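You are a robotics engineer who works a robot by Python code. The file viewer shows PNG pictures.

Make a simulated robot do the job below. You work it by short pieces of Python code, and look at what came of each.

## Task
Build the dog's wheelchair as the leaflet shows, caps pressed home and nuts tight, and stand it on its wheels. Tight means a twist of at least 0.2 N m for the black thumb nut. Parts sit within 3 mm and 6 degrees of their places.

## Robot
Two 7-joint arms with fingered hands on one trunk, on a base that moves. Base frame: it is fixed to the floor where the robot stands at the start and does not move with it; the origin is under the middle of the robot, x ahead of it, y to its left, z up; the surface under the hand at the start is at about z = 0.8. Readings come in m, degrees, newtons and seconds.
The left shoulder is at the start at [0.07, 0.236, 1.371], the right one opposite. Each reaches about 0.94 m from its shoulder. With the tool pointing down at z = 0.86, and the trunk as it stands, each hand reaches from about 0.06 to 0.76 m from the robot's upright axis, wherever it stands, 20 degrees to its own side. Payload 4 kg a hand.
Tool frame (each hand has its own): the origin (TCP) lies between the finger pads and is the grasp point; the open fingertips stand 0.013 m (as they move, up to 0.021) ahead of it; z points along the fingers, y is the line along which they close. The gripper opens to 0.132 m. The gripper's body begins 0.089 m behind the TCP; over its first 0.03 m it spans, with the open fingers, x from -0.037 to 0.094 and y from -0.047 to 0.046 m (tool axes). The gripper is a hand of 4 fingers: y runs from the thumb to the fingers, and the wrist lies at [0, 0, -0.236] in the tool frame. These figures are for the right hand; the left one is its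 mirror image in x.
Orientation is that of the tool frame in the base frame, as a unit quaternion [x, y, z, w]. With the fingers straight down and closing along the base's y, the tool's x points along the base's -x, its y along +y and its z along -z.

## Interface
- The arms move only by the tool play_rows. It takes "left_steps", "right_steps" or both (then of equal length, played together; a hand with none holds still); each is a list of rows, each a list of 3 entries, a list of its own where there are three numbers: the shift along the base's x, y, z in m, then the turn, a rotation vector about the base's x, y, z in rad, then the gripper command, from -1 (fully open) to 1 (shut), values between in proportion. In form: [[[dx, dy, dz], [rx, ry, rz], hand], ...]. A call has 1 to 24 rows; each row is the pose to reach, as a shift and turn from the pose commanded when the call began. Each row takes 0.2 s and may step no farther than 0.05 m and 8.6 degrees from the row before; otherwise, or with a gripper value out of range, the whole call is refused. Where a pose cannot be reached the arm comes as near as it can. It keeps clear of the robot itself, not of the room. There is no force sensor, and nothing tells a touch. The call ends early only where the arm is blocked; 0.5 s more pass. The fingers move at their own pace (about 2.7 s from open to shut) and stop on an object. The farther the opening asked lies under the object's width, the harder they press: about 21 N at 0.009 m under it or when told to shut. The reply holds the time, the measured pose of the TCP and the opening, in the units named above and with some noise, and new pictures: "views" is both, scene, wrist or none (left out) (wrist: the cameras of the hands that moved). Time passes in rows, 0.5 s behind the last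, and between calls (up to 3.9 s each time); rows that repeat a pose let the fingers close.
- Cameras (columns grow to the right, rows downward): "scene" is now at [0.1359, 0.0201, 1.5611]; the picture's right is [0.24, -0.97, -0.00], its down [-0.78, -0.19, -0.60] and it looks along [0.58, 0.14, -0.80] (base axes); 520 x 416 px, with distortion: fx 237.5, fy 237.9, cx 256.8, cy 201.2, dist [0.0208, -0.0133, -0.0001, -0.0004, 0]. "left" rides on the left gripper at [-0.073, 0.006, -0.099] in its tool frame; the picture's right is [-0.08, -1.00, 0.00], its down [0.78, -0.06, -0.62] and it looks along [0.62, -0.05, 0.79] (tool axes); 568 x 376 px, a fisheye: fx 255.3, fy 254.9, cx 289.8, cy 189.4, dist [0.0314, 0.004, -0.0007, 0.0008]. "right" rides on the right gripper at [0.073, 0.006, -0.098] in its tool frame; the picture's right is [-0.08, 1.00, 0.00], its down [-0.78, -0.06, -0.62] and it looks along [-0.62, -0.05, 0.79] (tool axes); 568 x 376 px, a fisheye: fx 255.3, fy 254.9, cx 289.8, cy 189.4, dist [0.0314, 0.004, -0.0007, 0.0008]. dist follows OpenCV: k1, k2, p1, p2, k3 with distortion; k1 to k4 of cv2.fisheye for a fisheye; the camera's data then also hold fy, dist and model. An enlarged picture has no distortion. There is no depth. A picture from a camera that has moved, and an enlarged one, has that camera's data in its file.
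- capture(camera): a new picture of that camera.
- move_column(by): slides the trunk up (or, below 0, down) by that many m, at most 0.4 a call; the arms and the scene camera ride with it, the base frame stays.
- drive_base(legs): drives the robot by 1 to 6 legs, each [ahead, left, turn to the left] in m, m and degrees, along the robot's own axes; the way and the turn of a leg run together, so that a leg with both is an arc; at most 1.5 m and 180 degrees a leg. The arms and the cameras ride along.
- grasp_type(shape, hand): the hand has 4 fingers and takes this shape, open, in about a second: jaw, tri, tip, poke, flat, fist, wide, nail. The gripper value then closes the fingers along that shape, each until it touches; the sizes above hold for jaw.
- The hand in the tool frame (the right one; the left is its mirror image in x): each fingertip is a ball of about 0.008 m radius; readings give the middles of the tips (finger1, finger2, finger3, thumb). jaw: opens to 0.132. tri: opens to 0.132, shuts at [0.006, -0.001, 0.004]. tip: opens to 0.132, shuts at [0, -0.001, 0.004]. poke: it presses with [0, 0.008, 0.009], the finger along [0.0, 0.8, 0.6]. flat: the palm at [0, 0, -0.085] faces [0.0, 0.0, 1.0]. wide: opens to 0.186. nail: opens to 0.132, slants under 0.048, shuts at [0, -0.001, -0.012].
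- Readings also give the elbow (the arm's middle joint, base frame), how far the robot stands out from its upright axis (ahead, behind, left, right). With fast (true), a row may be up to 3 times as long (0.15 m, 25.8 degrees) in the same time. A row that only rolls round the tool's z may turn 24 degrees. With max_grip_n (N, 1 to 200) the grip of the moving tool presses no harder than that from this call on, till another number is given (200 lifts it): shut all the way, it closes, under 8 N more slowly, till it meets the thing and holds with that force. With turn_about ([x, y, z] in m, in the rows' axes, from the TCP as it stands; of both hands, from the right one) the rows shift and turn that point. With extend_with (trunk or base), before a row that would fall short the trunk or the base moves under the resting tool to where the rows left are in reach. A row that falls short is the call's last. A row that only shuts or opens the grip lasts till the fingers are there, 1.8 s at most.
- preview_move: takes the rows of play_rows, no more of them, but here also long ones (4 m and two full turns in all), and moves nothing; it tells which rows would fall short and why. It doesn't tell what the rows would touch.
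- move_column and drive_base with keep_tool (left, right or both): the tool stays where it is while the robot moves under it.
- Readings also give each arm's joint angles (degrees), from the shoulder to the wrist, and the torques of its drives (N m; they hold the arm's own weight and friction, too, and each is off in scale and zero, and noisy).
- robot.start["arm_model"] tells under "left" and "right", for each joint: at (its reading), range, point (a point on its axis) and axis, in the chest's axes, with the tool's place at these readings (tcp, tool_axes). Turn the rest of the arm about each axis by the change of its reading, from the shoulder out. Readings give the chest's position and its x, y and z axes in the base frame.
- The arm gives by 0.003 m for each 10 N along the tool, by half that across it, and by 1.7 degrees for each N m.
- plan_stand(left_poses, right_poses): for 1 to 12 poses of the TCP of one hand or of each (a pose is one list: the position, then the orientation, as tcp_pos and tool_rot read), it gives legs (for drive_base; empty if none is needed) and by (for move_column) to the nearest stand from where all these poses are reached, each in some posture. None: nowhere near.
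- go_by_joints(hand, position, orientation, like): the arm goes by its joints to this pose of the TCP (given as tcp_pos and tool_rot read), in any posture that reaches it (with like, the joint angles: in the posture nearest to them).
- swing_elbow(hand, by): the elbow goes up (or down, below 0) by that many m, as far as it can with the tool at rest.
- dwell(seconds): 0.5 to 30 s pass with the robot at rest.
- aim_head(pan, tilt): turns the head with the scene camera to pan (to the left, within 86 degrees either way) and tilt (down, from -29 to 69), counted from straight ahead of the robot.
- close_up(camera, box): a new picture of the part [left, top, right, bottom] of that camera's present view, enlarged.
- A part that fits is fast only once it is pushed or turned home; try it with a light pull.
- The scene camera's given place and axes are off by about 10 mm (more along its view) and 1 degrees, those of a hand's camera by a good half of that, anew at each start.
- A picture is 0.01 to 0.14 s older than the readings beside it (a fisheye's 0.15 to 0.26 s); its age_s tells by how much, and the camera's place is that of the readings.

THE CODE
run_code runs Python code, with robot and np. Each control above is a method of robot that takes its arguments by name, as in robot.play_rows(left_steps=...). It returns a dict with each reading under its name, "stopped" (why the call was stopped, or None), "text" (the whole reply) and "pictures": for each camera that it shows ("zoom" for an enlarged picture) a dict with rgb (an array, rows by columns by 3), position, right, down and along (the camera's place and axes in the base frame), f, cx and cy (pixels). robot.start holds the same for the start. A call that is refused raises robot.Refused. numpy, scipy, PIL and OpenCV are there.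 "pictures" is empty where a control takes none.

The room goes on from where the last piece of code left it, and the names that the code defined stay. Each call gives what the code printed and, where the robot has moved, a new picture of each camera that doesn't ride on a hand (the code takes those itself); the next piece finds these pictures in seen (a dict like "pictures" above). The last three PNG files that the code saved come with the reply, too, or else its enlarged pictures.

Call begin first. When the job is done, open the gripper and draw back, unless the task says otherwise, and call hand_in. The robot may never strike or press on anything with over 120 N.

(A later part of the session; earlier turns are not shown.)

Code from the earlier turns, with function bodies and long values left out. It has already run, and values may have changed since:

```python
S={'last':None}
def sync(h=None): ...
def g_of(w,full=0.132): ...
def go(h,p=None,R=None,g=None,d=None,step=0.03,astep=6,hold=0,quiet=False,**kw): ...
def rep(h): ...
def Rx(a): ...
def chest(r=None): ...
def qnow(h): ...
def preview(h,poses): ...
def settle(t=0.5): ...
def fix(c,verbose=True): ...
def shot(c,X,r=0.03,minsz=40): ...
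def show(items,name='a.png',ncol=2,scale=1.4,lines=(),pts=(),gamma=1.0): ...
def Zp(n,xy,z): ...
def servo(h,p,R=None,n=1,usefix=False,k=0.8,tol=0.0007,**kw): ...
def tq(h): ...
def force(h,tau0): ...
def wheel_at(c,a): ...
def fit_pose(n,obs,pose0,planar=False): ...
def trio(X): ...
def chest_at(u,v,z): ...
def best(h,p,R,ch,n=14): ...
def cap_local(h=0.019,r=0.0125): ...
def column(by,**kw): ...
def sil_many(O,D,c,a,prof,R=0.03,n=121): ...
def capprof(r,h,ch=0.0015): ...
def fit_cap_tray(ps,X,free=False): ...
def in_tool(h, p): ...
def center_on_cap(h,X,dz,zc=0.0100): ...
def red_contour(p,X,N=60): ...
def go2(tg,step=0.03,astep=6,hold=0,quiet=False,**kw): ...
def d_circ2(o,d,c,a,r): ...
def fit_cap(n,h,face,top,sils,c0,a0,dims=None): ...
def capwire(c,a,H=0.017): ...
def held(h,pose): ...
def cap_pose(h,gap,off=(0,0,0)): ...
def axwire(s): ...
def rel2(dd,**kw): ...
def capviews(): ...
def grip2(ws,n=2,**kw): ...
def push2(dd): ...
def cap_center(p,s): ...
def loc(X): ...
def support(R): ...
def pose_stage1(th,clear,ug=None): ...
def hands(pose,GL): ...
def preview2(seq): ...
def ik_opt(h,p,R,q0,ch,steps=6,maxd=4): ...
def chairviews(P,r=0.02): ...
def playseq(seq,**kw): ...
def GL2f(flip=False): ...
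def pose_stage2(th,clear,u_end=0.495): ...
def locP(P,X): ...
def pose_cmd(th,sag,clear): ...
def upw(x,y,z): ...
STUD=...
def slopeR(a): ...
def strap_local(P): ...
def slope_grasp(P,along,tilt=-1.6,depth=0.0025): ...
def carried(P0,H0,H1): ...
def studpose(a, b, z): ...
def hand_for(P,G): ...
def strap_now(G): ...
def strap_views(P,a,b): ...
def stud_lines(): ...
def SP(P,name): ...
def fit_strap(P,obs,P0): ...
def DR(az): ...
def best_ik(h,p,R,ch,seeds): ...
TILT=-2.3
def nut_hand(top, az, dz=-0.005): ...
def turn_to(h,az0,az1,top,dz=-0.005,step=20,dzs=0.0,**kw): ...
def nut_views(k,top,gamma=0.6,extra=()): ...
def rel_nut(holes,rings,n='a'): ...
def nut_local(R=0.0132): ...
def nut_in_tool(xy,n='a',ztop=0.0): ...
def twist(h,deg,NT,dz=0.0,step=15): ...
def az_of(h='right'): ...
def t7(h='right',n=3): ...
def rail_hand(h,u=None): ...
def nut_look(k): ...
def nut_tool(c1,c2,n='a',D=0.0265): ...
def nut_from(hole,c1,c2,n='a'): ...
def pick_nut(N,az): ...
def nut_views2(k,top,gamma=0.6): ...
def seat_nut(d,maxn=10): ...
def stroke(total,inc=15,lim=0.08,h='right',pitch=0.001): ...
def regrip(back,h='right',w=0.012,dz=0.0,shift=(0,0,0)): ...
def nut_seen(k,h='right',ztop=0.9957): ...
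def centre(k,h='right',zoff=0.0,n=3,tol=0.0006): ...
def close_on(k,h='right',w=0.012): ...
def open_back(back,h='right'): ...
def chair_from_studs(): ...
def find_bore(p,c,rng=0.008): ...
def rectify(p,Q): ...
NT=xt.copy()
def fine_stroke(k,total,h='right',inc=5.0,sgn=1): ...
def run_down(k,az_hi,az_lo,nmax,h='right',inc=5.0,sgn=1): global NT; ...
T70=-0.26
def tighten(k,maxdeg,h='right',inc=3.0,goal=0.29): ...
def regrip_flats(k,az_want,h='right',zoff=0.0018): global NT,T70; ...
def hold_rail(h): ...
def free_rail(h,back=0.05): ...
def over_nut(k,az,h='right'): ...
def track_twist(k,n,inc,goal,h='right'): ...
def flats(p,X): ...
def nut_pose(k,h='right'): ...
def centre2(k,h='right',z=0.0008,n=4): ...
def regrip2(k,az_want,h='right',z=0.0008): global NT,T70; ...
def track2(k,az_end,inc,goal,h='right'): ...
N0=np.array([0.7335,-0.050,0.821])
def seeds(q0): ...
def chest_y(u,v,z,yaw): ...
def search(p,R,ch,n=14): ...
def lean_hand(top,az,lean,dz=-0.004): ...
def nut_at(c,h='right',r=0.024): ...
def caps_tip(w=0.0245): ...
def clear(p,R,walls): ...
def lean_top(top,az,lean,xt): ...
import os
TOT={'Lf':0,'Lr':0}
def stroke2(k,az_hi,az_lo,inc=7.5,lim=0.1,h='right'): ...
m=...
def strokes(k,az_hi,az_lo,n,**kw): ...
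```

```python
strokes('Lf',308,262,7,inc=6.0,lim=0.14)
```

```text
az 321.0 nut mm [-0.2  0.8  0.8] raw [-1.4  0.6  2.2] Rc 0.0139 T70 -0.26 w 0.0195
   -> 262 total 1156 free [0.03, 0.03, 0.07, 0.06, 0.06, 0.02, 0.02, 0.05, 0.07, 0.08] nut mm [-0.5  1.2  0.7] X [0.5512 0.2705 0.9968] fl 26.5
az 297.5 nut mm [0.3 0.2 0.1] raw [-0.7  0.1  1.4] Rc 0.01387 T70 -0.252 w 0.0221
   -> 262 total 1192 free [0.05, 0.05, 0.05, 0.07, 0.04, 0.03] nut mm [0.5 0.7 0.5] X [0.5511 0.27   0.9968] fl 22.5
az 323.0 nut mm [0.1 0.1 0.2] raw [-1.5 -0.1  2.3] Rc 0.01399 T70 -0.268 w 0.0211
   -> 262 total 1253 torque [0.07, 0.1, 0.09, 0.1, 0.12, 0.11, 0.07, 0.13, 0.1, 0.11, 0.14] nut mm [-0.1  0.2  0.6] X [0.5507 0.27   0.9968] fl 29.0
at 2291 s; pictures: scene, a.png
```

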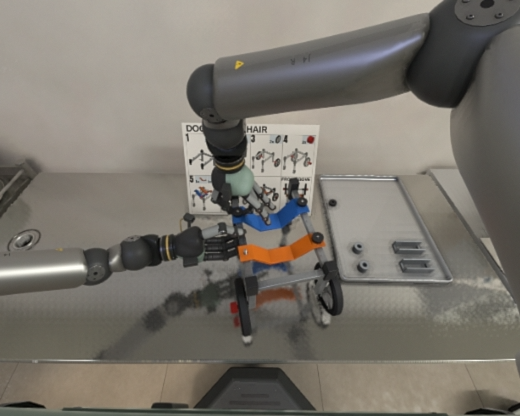

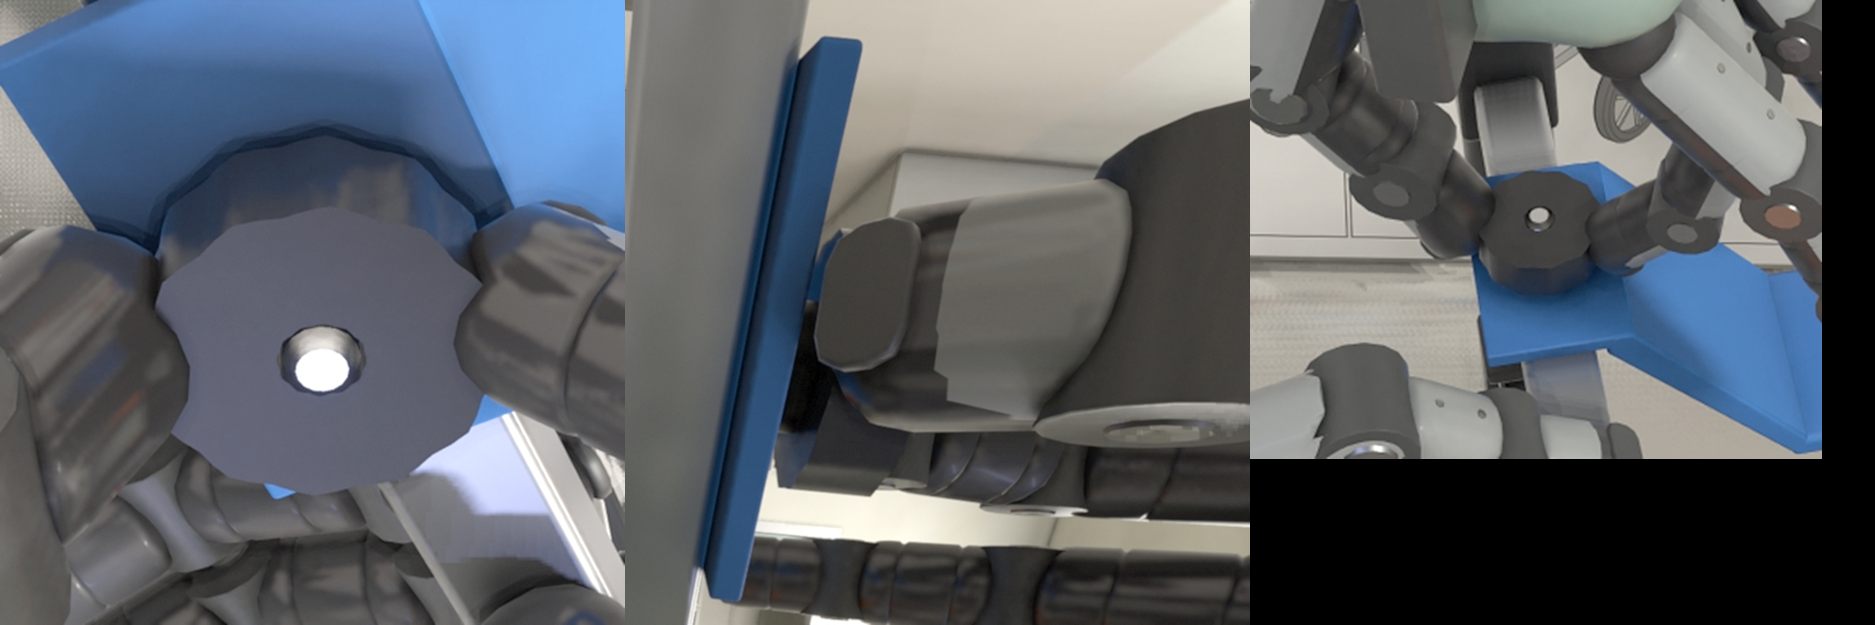

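```python
def tighten(k,az_hi,az_lo,n,goal=0.36):
    for i in range(n):
        m=regrip2(k,az_hi); w=S['last']['right_gripper_width']
        if w>0.0238 or np.hypot(*m['xt'][:2])>0.002: print('regrip'); continue
        v,ok,m=track2(k,az_lo,6.0,goal)
        if v>goal or not ok: break
    show([m['p'],shot('left',[STUD[k]],0.03),shot('scene',[STUD[k]],0.06)],'a.png',3,1.1,gamma=0.7)
tighten('Lf',308,262,4)
```

```text
az 300.0 nut mm [ 0.1  0.3 -0. ] raw [-1.   0.2  1.4] Rc 0.0139 T70 -0.266 w 0.0217
 (az,T,nut turn) [(294, 0.15, 4), (288, 0.15, 10), (282, 0.15, 16), (276, 0.15, 21), (270, 0.13, 28), (264, 0.17, 32), (262, 0.17, 35)] nut mm [-0.   0.3  0.8] True
az 296.0 nut mm [-1.9  0.1 -0.3] raw [-2.7  0.   0.7] Rc 0.01384 T70 -0.27 w 0.0233
 (az,T,nut turn) [(290, 0.04, 0), (284, 0.07, 0), (278, 0.12, 1), (272, 0.17, 1), (266, 0.16, 6), (262, 0.19, 8)] nut mm [-0.7  0.1  0.3] True
az 318.5 nut mm [ 0.2  0.5 -0. ] raw [-1.5  0.4  2.3] Rc 0.01402 T70 -0.25 w 0.0225
 (az,T,nut turn) [(312, 0.08, 0), (306, 0.18, 3), (300, 0.17, 8), (294, 0.15, 13), (288, 0.2, 18), (284, 0.2, 21), (280, 0.24, 24), (276, 0.23, 28), (272, 0.24, 32), (268, 0.25, 36), (264, 0.23, 38), (262, 0.25, 40)] nut mm [-0.   0.9  1.1] True
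az 308.5 nut mm [-0.5  0.4  0.7] raw [-1.5  0.3  2. ] Rc 0.01387 T70 -0.26 w 0.021
 (az,T,nut turn) [(302, 0.23, 1), (298, 0.26, 4), (294, 0.26, 9), (290, 0.29, 12), (286, 0.28, 16), (283, 0.3, 19), (278, 0.31, 23), (276, 0.3, 25), (274, 0.36, 25), (272, 0.33, 26), (270, 0.17, 25), (264, 0.12, 24)] nut mm [-4.4 -0.1  0.6] False
at 2388 s; pictures: scene, a.png
```

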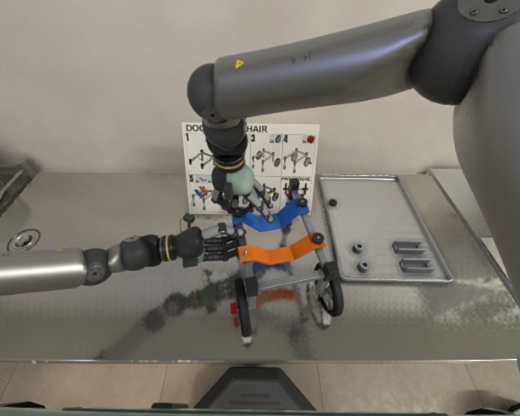

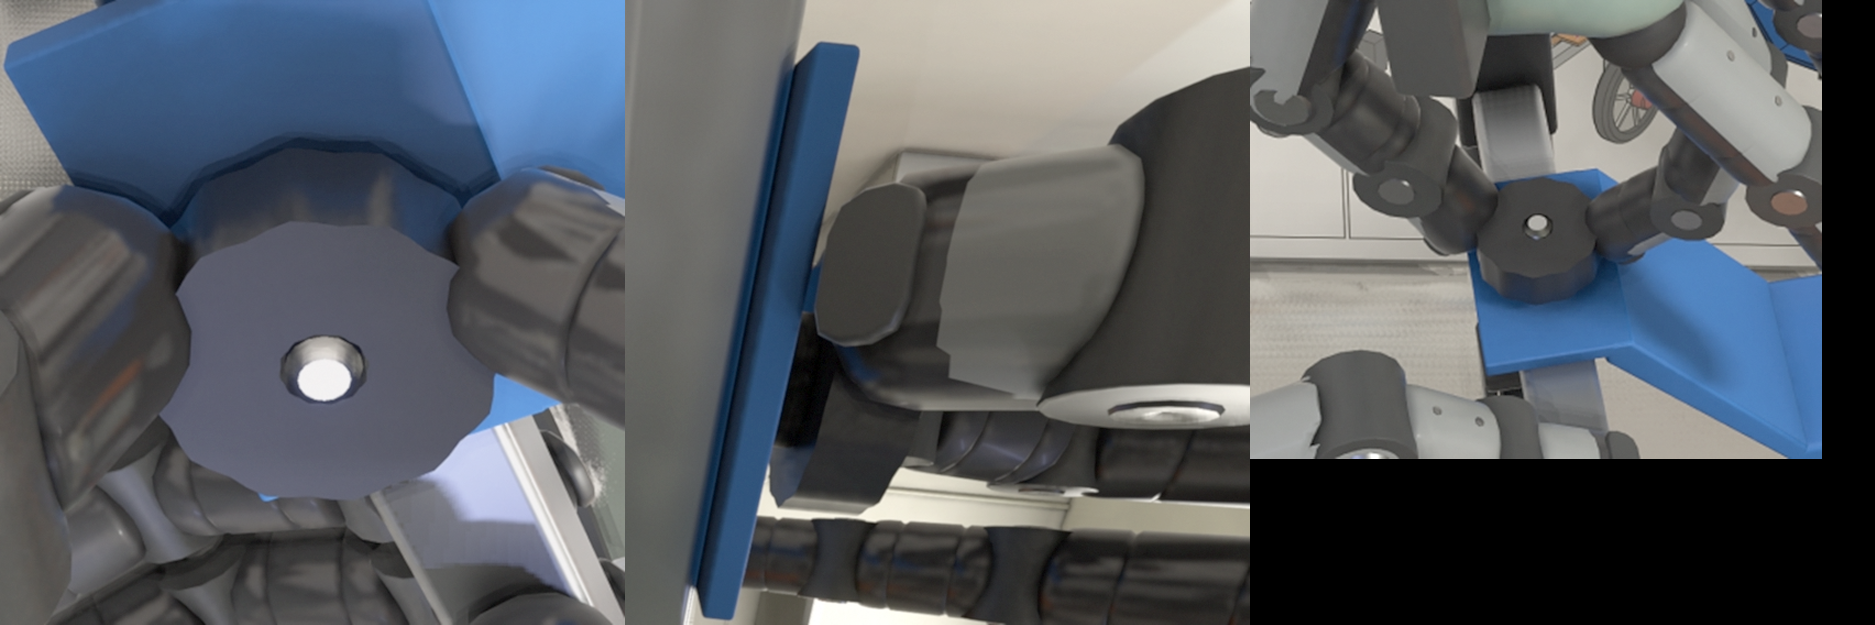

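```python
m=regrip2('Lf',305)
v,ok,m=track2('Lf',az_of('right')-36,4.0,0.31)
grip2({'right':0.037},n=2); go('right',d=[0,0,0.004],quiet=True); settle(); m=nut_pose('Lf'); print(m['X'],m['fl'])
go('right',d=[0,0,0.07],step=0.015); sync('right')
show([shot('left',[STUD['Lf']],0.03),shot('scene',[STUD['Lf'],STUD['Rr']],0.04)],'a.png',2,1.2,gamma=0.7,lines=stud_lines())
```

```text
az 315.0 nut mm [-1.7  0.5  0.8] raw [-2.9  0.4  2.3] Rc 0.0139 T70 -0.27 w 0.0228
 (az,T,nut turn) [(311, -0.01, 0), (307, 0.02, 0), (303, 0.07, 2), (299, 0.08, 0), (295, 0.15, 0), (291, 0.2, 0), (287, 0.23, 2), (283, 0.28, 2), (279, 0.35, 2)] nut mm [ 0.4  0.4 -0. ] True
[0.5512 0.2692 0.9973] 14.5
right t 2414.3 pos [0.5495 0.2699 1.0705] err mm [-1.5  2.3  3.8] rot err [-0.5  0.1  0. ] w 0.0388 q [124.8, -2.8, -114.7, 86.8, -68.6, 35.7, -100.9]
at 2414 s; pictures: scene, a.png
```

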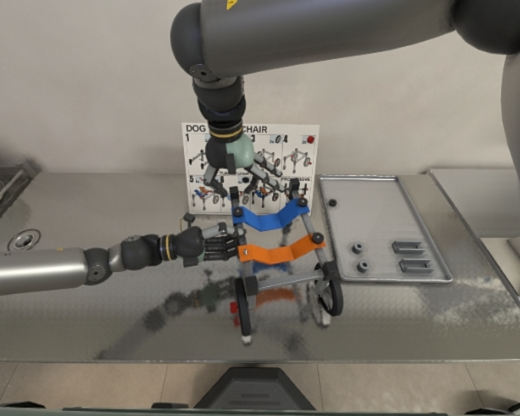

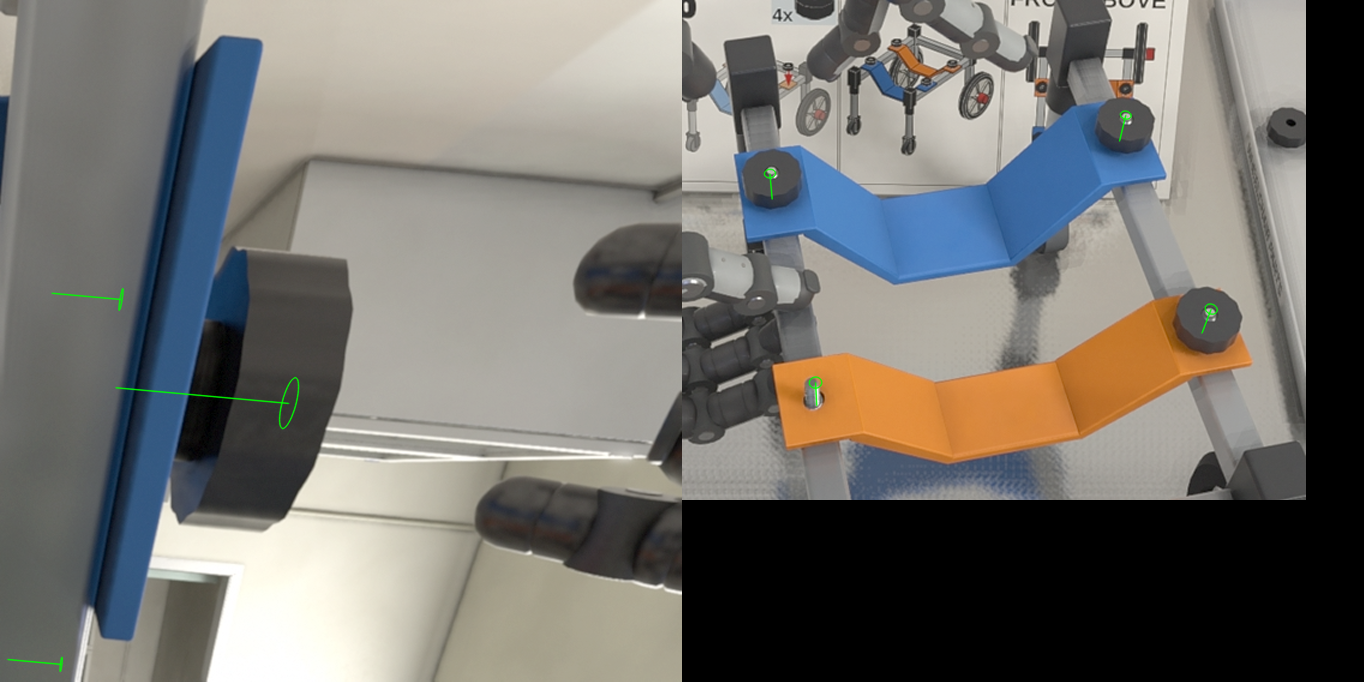

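```python
go('right',[0.56,0.10,1.09],DR(250),step=0.03,quiet=True)
r=go('right',[0.66,-0.10,1.05],DR(200),step=0.03)
column(-0.05,keep_tool='both'); rep('left')
pN,RN=nut_hand(N0,192,-0.0045)
t=preview('right',[(pN+[-0.02,-0.02,0.15],RN),(pN+[0,0,0.05],RN),(pN,RN),(pN-[0,0,0.02],RN)])['text']; print(t[:200])
if t.startswith('every'):
    go('right',pN+[-0.02,-0.02,0.15],RN,step=0.025,quiet=True); go('right',pN+[0,0,0.05],RN,step=0.02); settle()
    N0[2]=0.8205; m=nut_at(N0)
    pw=shot('right',[N0],0.07); show([pw,shot('scene',[N0+[0,0,0.1]],0.12)],'a.png',2,1.3,gamma=0.8)
```

```text
right t 2418.4 pos [ 0.6596 -0.1013  1.0492] err mm [-0.4 -1.3 -0.8] rot err [-0.  -0.3 -0.1] w 0.0388 q [122.3, 34.2, -130.5, 78.4, -74.5, 29.6, -70.9]
column None [0.0463 0.2188 1.2114] [-0.69, 0.25]
left t 2420.3 pos [0.4939 0.2611 0.9683] err mm [0. 0. 0.] rot err [0. 0. 0.] w 0.0109 q [72.7, 65.8, -114.1, 121.6, 16.8, 22.7, -120.0]
every row is in reach
right fingertips at the last pose, as now bent (base frame): [[0.782, 0.009, 0.816], [0.858, 0.027, 0.796], [0.785, 0.055, 0.814], [0.912, 0.024, 0.796]]
right t 2423.5 pos [ 0.7354 -0.0524  0.8709] err mm [ 1.8 -2.5  0.4] rot err [-0.4 -0.1 -0.3] w 0.0389 q [100.1, 13.9, -134.2, 44.6, -67.8, 36.3, -68.2]
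nut [ 0.7356 -0.0498  0.8205] by size [ 0.7355 -0.0494  0.8197] sc 0.49 fl 0.5 Rc 0.01363 in tool [-2.8 -2.8 51.4]
at 2424 s; pictures: scene, a.png
```

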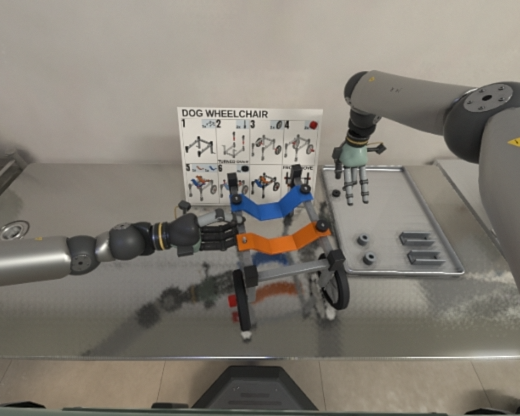

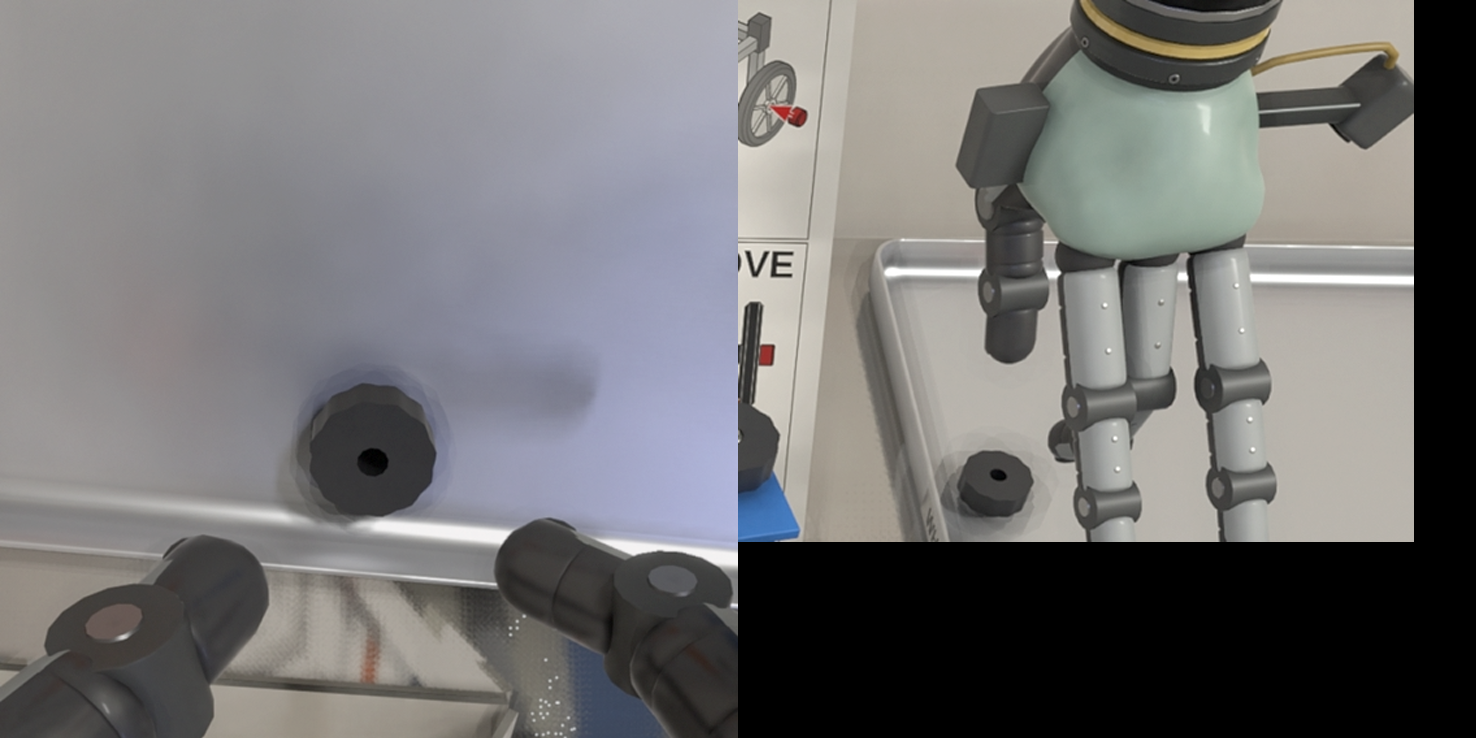

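```python
N0=np.array([0.7356,-0.0497,0.8205])
a,b=Zp('a',(20,547),0.828),Zp('a',(480,586),0.828); print(a,b)
vw=(a[1]+b[1])/2
for az in (181,184,187,190,193):
    p,R=nut_hand(N0,az,-0.004); q,e=best_ik('right',p,R,chest(),[qnow('right')]); print(az,clear(p,R,[(1,vw-0.0035,vw)]).round(1),round(e,4),q.round(0))
```

```text
[ 0.8089 -0.0254  0.828 ] [ 0.7085 -0.0254  0.828 ]
181 [ 3.  12.5  1.5 11.3 22.1 -0.9] 0.0 [  92.   10. -132.   33.  -68.   36.  -62.]
184 [ 3.  14.4  1.5  9.3 22.1  0.4] 0.0 [  92.   10. -133.   34.  -67.   37.  -65.]
187 [ 3.  16.4  1.5  7.4 22.1  4. ] 0.0 [  91.   10. -132.   32.  -68.   36.  -69.]
190 [ 3.  18.4  1.5  5.6 22.1  8.6] 0.0 [  92.   10. -133.   33.  -68.   36.  -71.]
193 [ 3.  20.4  1.5  4.  22.1 13.5] 0.0 [  92.   10. -133.   34.  -67.   36.  -73.]
at 2424 s; pictures: none, as the robot has not moved
```

```python
sync('right'); pN,RN=nut_hand(N0,187,-0.0042); zN=RN.apply([0,0,1])
go('right',pN-0.04*zN,RN,g=g_of(0.035),step=0.01,quiet=True); grip2({'right':0.035},n=2)
servo('right',pN-0.016*zN,RN,n=1,step=0.008); settle()
m=nut_at(N0); want=RN.inv().apply(N0-pN); d=m['xt']-want; print(d)
if m['sc']>0.15 and np.hypot(*d[:2])<0.003 and 0.012<d[2]<0.02:
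    tau=tq('right'); r=go('right',d=RN.apply(d),step=0.004); settle(); f=force('right',tau); print(f.round(1))
    m=nut_at(N0); d=m['xt']-want; print('want',(want*1000).round(1))
    if np.linalg.norm(d)<0.0025 and abs(f[2])<3:
        go('right',d=RN.apply(d)*0.7,quiet=True)
        grip2({'right':0.029},n=2); grip2({'right':0.013},n=3); settle(); rep('right')
        go('right',d=[0,-0.004,0.035],step=0.005); settle(); m=nut_at(N0+[0,-0.004,0.035])
show([m['p']],'a.png',1,1.2,gamma=0.7)
```

```text
right servo [ 0.7364 -0.0496  0.8363] err [-0.1  0.1 -1.3] [-0.09  0.1  -0.23] q [  95.7   13.2 -133.    41.4  -66.1   35.1  -63.8]
nut [ 0.7371 -0.0507  0.8205] by size [ 0.737  -0.0495  0.8186] sc 0.48 fl 0.5 Rc 0.01348 in tool [ 0.1 -1.4 16.2]
[ 0.0001 -0.0016  0.0164]
right t 2430.4 pos [ 0.736  -0.0483  0.8193] err mm [-1.3  1.2 -0.5] rot err [-0.1 -0.1 -0.2] w 0.0351 q [93.6, 12.2, -133.7, 39.3, -64.7, 35.4, -63.7]
[-0.1 -1.2 -1.7]
nut [ 0.7365 -0.0502  0.8205] by size [ 0.7365 -0.0497  0.8198] sc 0.48 fl 0.5 Rc 0.0136 in tool [ 0.5  0.3 -0.4]
want [-0.   0.2 -0.2]
right t 2434.7 pos [ 0.7359 -0.0498  0.82  ] err mm [-1.4  0.1  0.1] rot err [ 0.  -0.   0.3] w 0.0217 q [93.8, 12.6, -133.6, 39.9, -64.5, 35.0, -64.1]
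right t 2436.7 pos [ 0.7358 -0.0535  0.8525] err mm [-1.5  0.5 -2.4] rot err [ 0.  -0.   0.4] w 0.0217 q [97.6, 13.8, -133.2, 42.4, -67.2, 35.7, -64.9]
nut [ 0.7374 -0.0544  0.8555] by size [ 0.7373 -0.0535  0.8543] sc 0.47 fl 0.0 Rc 0.01354 in tool [-0.1  0.1 -0.7]
at 2437 s; pictures: scene, a.png
```

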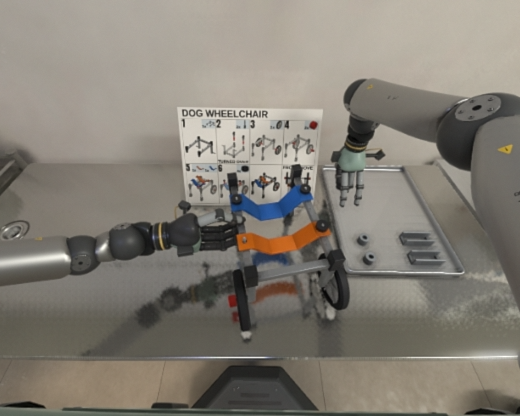

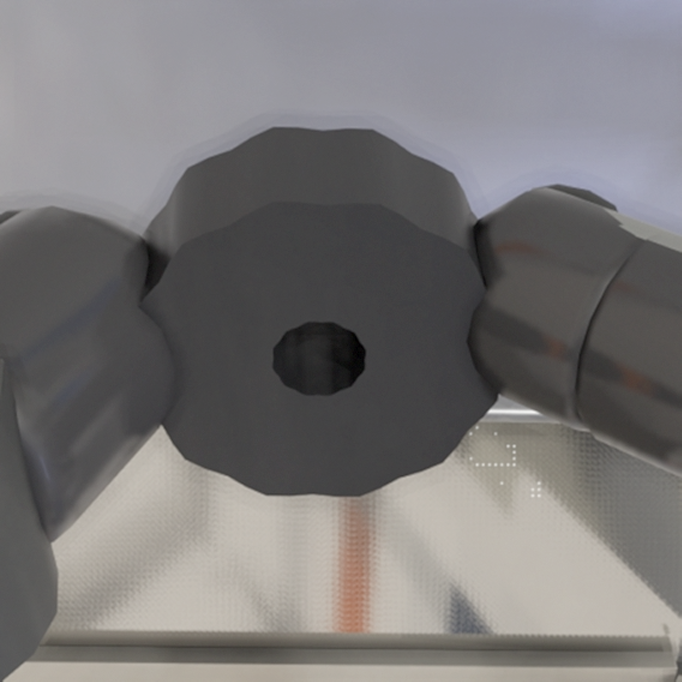

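```python
sync('right'); XT=np.array([-0.0001,0.0001,-0.0005])
go('right',[0.70,-0.08,0.97],DR(195)*Rx(TILT),step=0.025,quiet=True)
go('right',[0.62,-0.07,1.08],DR(220)*Rx(TILT),step=0.025,quiet=True)
column(0.05,keep_tool='both')
go('right',[0.50,0.12,1.10],DR(280)*Rx(TILT),step=0.025)
fix('scene',False); pc=shot('scene',[STUD['Lr']],0.03)
top=STUD['Lr']+[0,0,0.022]; p,R=lean_top(top,297,0,XT)
go('right',p+[0,0,0.07],R,step=0.025); go('right',p+[0,0,0.02],R,step=0.015,quiet=True); servo('right',p,R,n=1,step=0.007)
pics=nut_views('Lr',top)
```

```text
column None [0.0452 0.2172 1.2603] [-0.74, 0.2]
right t 2445.8 pos [0.5007 0.1204 1.1024] err mm [0.7 0.4 2.4] rot err [0.3 0.2 0.1] w 0.0213 q [136.7, 21.7, -119.4, 115.0, -64.9, 34.3, -100.8]
right t 2447.6 pos [0.4438 0.2453 1.0892] err mm [0.9 0.6 1.3] rot err [ 0.1  0.4 -0.1] w 0.0213 q [134.3, 5.4, -110.0, 113.1, -60.0, 34.5, -98.3]
right servo [0.4429 0.2447 1.0179] err [ 1.  -0.2 -0.1] [ 0.07 -0.08 -0.1 ] q [ 126.9    3.  -114.1  114.9  -57.4   24.3  -96.1]
at 2451 s; pictures: scene, a.png, b.png
```

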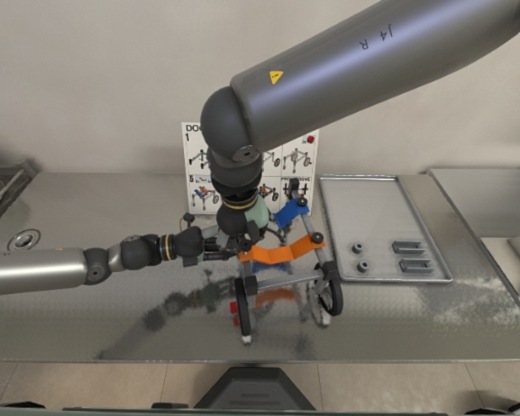

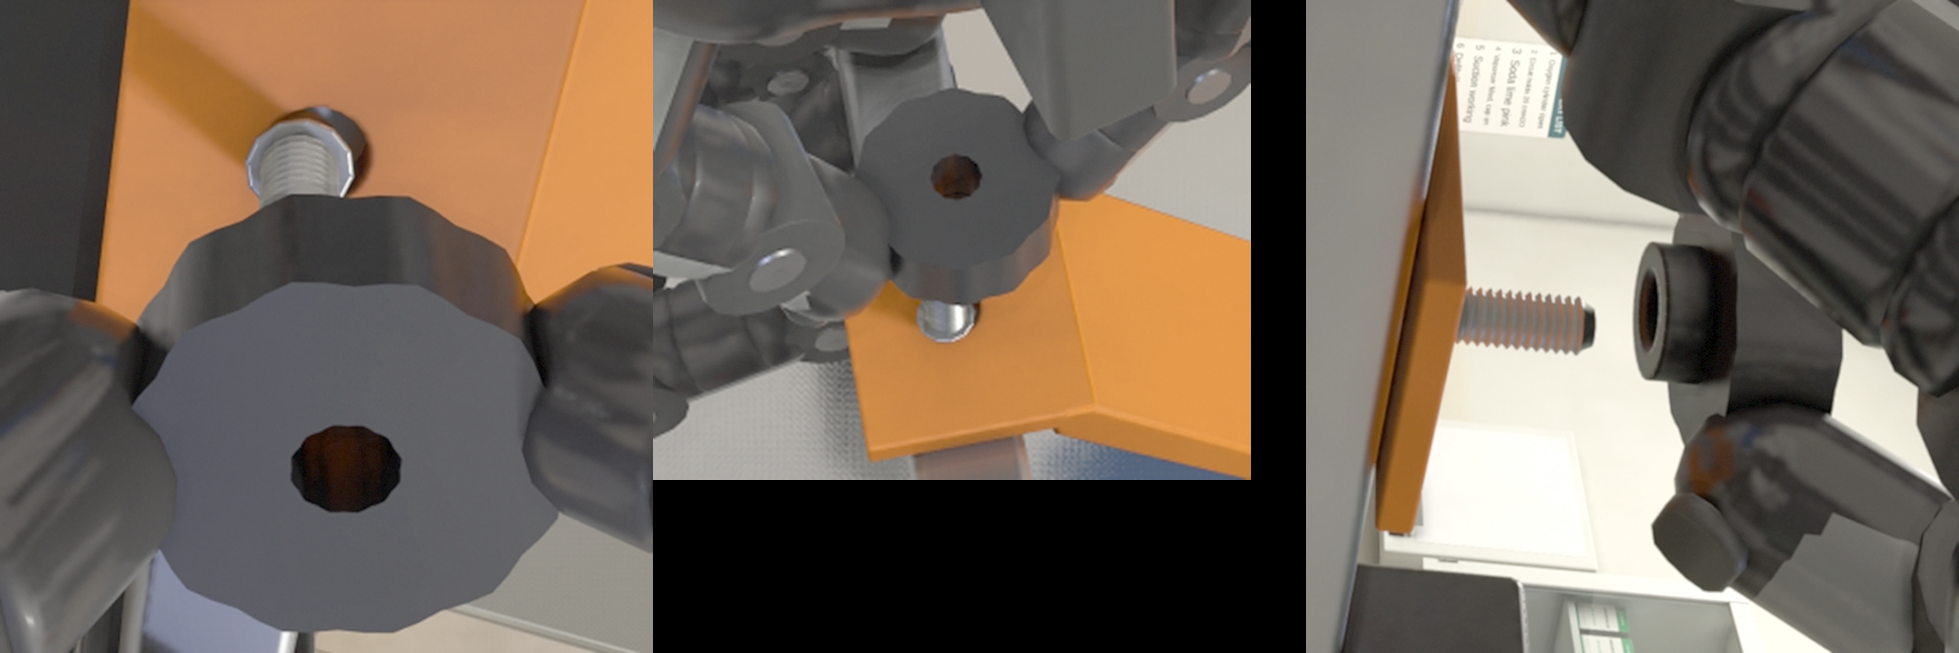

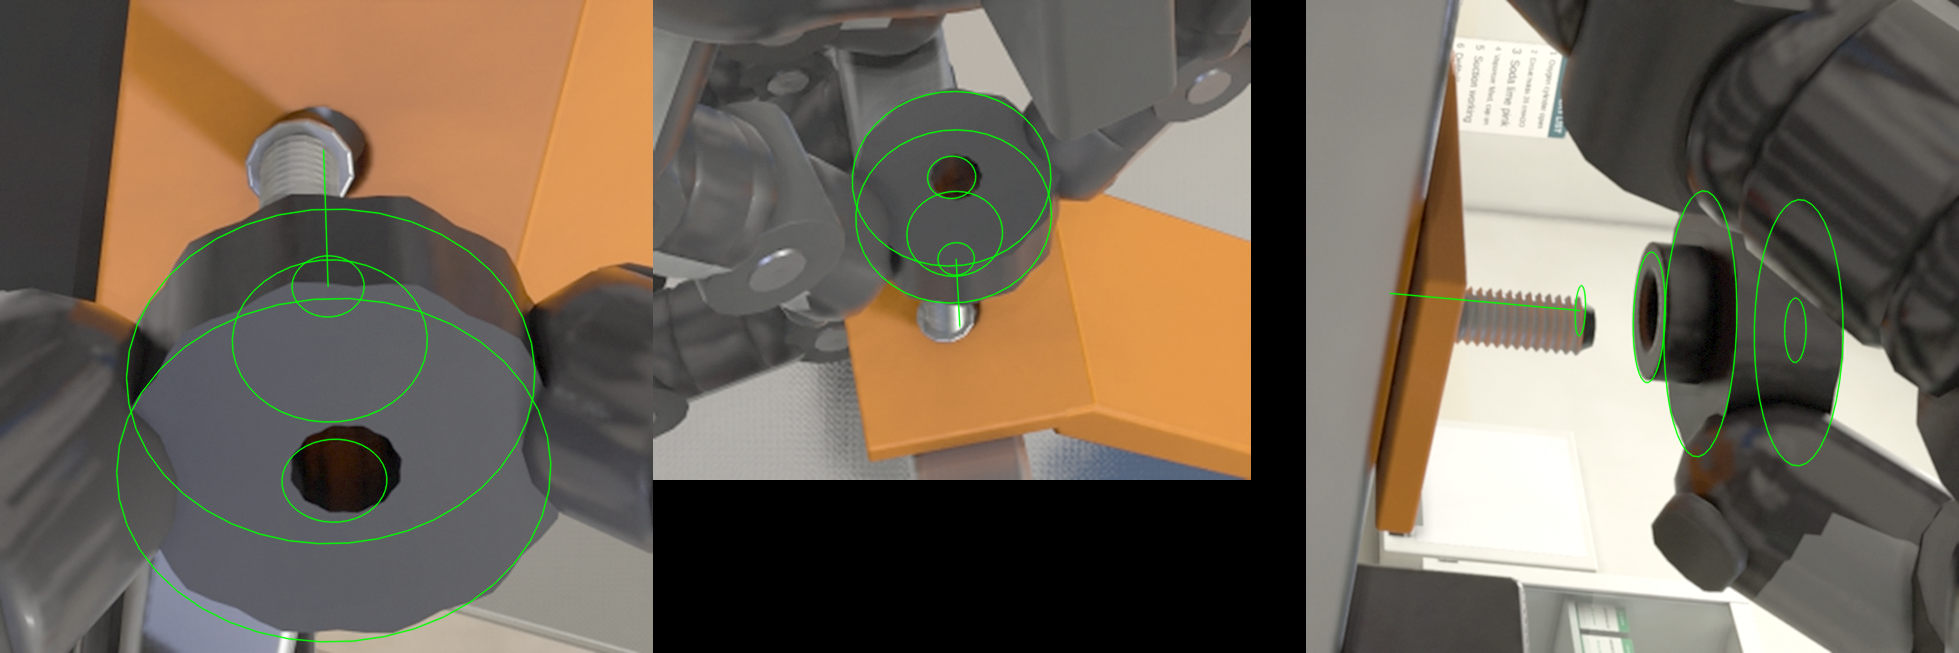

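```python
Rg,X=rel_nut([(346,469),(956,177)],[(300,166),(946,316)])
d=Rg-X; d[2]=-0.003; print(d); STUD['Lr'][:2]=Rg[:2]
go('right',d=d*[0.85,0.85,1],quiet=True); settle(); top=STUD['Lr']+[0,0,0.019]
pics=nut_views('Lr',top); os.remove('b.png')
```

```text
ring [0.4427 0.2464 0.9803] [0. 0.] nut top rel mm [ 0.7 -2.4 37.2] res [0. 0.]
[-0.0007  0.0024 -0.003 ]
at 2452 s; pictures: scene, a.png
```

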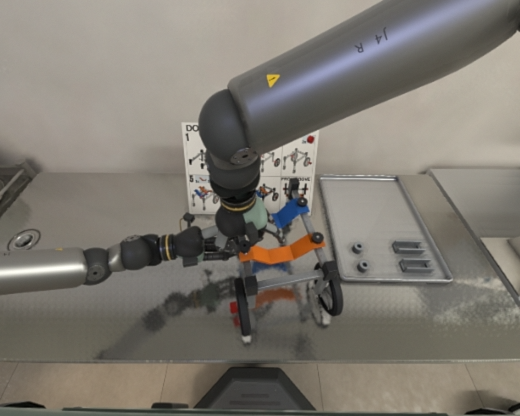

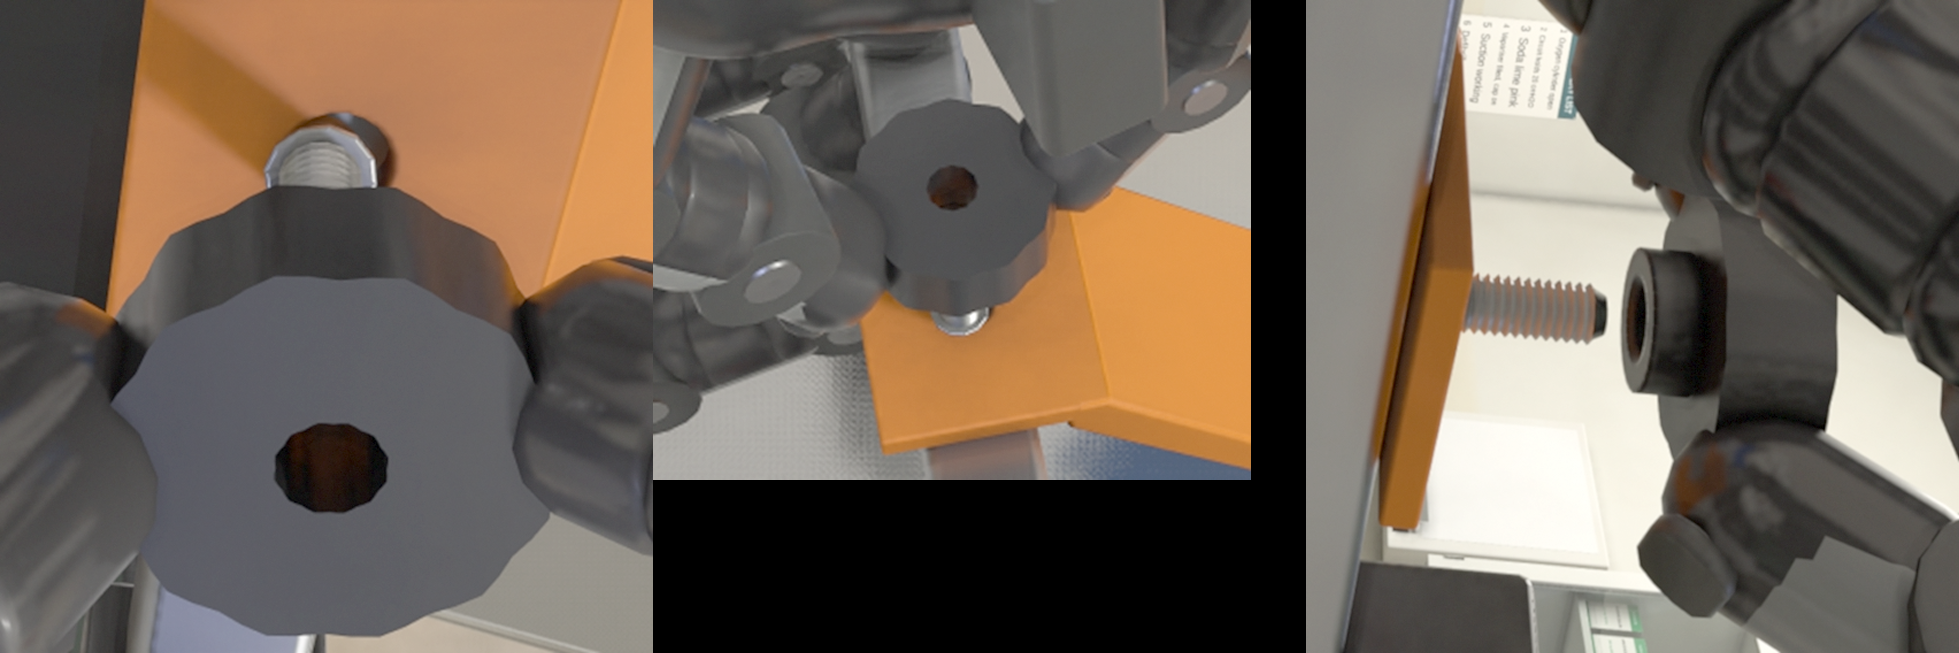

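```python
Rg,X=rel_nut([(331,468),(952,188)],[(321,173),(960,310)])
d=(Rg-X)[:2]; print(d)
if np.linalg.norm(d)<0.0015:
    seat_nut(d*0.5,maxn=12)
pics=nut_views('Lr',np.array([*STUD['Lr'][:2],0.998])); os.remove('b.png')
```

```text
ring [0.4427 0.2464 0.9802] [0.1 0.1] nut top rel mm [-0.4  0.  34.5] res [0. 0.]
[ 0.0004 -0.    ]
0 2.0 [0.2 0.6 0. ]
1 4.0 [0.2 0.2 0.9]
2 6.0 [ 0.1 -0.5  0.7]
3 8.0 [ 0.2 -0.5 -0.3]
4 10.0 [-0.  -0.3  1.2]
5 12.0 [ 0.2 -0.5  1.8]
6 13.5 [ 0.6 -0.2  0.3]
7 15.0 [ 0.5 -0.4  0.2]
8 16.5 [ 2.1 -1.3  1.1]
9 18.0 [ 1.5 -2.3  0.1]
10 19.5 [ 1.9 -0.6 -3.4]
at 2463 s; pictures: scene, a.png
```

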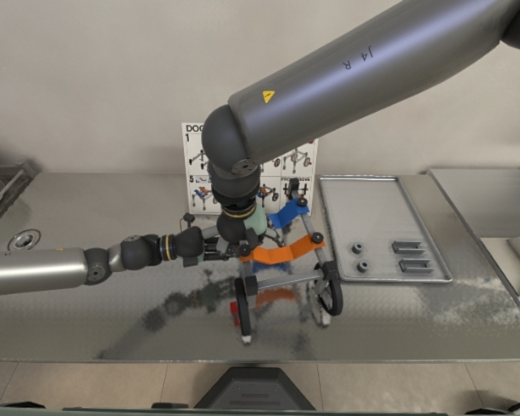

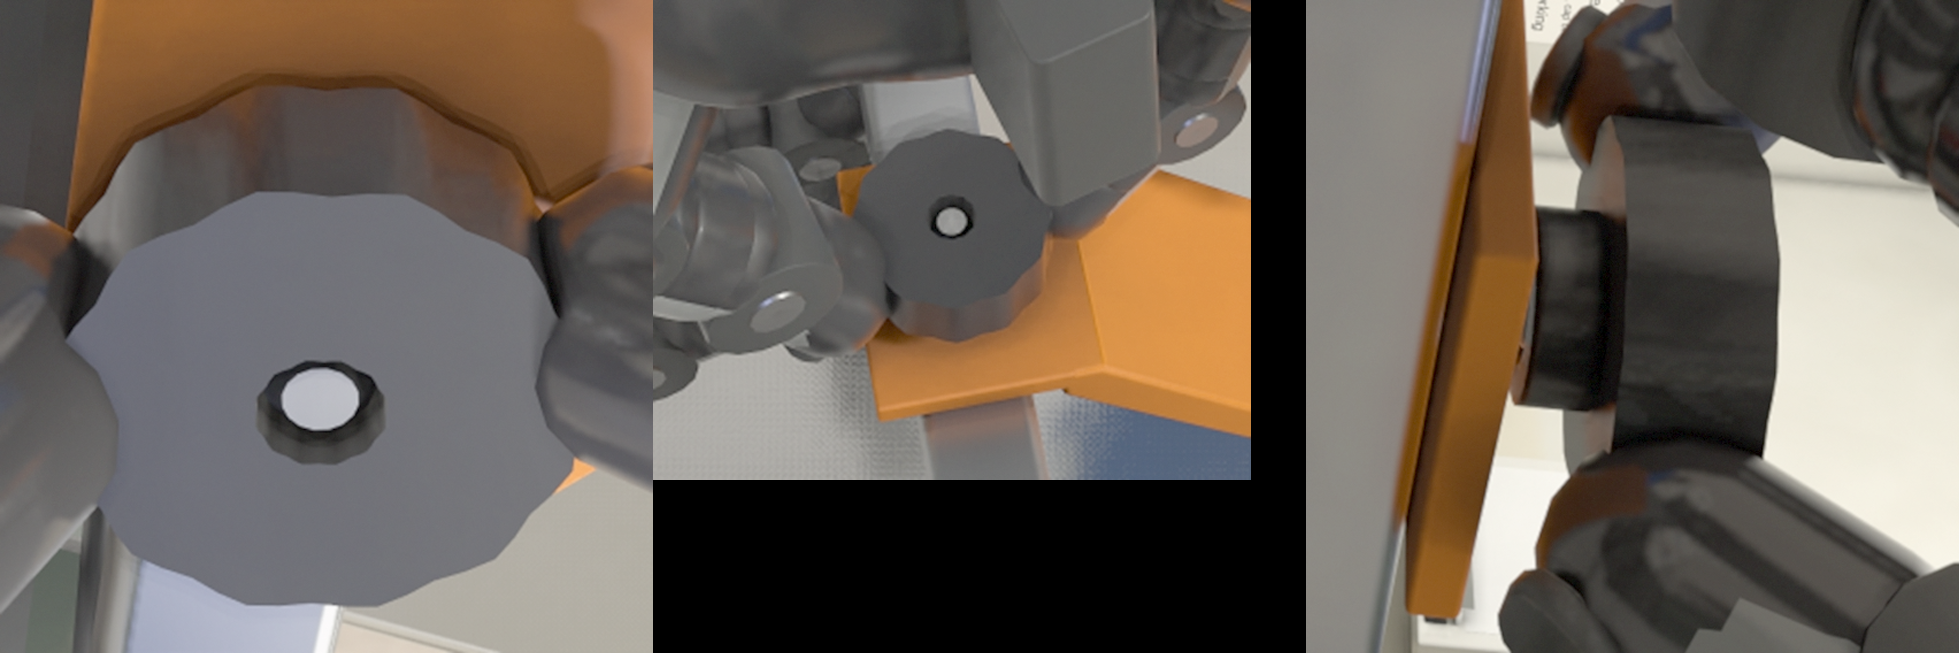

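```python
strokes('Lr',305,258,8)
```

```text
az 320.0 nut mm [-0.9  0.3  0.4] raw [-3.5  0.   3.9] Rc 0.01417 T70 -0.282 w 0.0219
   -> 258 total 62 free [0.04, 0.05, 0.03, 0.06, 0.01, -0.04, 0.03, 0.07, 0.05] nut mm [-0.8  0.6  0.7] X [0.4426 0.2464 0.9983] fl 29.0
az 298.0 nut mm [0.9 0.4 0.2] raw [-1.2  0.2  2.9] Rc 0.01408 T70 -0.268 w 0.0212
   -> 258 total 102 free [0.02, 0.02, 0.02, 0.04, 0.05, 0.03] nut mm [0.6 0.3 0.9] X [0.4426 0.2465 0.9987] fl 21.5
az 292.0 nut mm [-0.5 -0.   0.2] raw [-2.7 -0.2  2.9] Rc 0.01408 T70 -0.256 w 0.0203
   -> 258 total 136 free [-0.02, 0.04, -0.02, 0.01, 0.05] nut mm [-0.6  0.1  0.5] X [0.4424 0.2458 0.9981] fl 17.0
az 316.5 nut mm [ 0.1  0.5 -0.1] raw [-2.5  0.2  3.3] Rc 0.01417 T70 -0.264 w 0.0194
   -> 258 total 194 free [0.05, 0.02, 0.01, 0.03, 0.0, 0.0, 0.05, 0.0] nut mm [-0.6  0.5  0.7] X [0.4433 0.2464 0.9974] fl 21.5
az 291.0 nut mm [-0.1  0.2  0.1] raw [-1.4  0.1  1.7] Rc 0.01393 T70 -0.272 w 0.0213
   -> 258 total 228 free [0.01, 0.06, -0.02, 0.04, 0.0] nut mm [-0.1  0.4  0.2] X [0.4426 0.2461 0.9972] fl 17.0
az 317.0 nut mm [0.5 0.2 0.6] raw [-1.8 -0.   3.6] Rc 0.01411 T70 -0.256 w 0.0213
   -> 258 total 286 free [-0.03, 0.02, 0.02, 0.08, -0.04, -0.0, -0.01, 0.04] nut mm [0.4 0.5 0.6] X [0.4423 0.2461 0.9985] fl 21.0
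az 291.5 nut mm [-0.8  0.3  0.2] raw [-2.2  0.2  2.1] Rc 0.01396 T70 -0.246 w 0.0207
   -> 258 total 320 free [0.01, -0.03, -0.0, 0.01, 0.01] nut mm [-0.8  0.2 -0.1] X [0.4434 0.2458 0.9981] fl 16.5
az 316.5 nut mm [-0.3  0.   0.7] raw [-1.7 -0.1  2.6] Rc 0.01396 T70 -0.276 w 0.0216
   -> 258 total 378 free [0.04, 0.07, 0.06, 0.02, 0.08, 0.06, 0.04, 0.08] nut mm [-0.3  0.5  0.7] X [0.4424 0.2465 0.9972] fl 21.5
at 2599 s; pictures: scene, a.png
```

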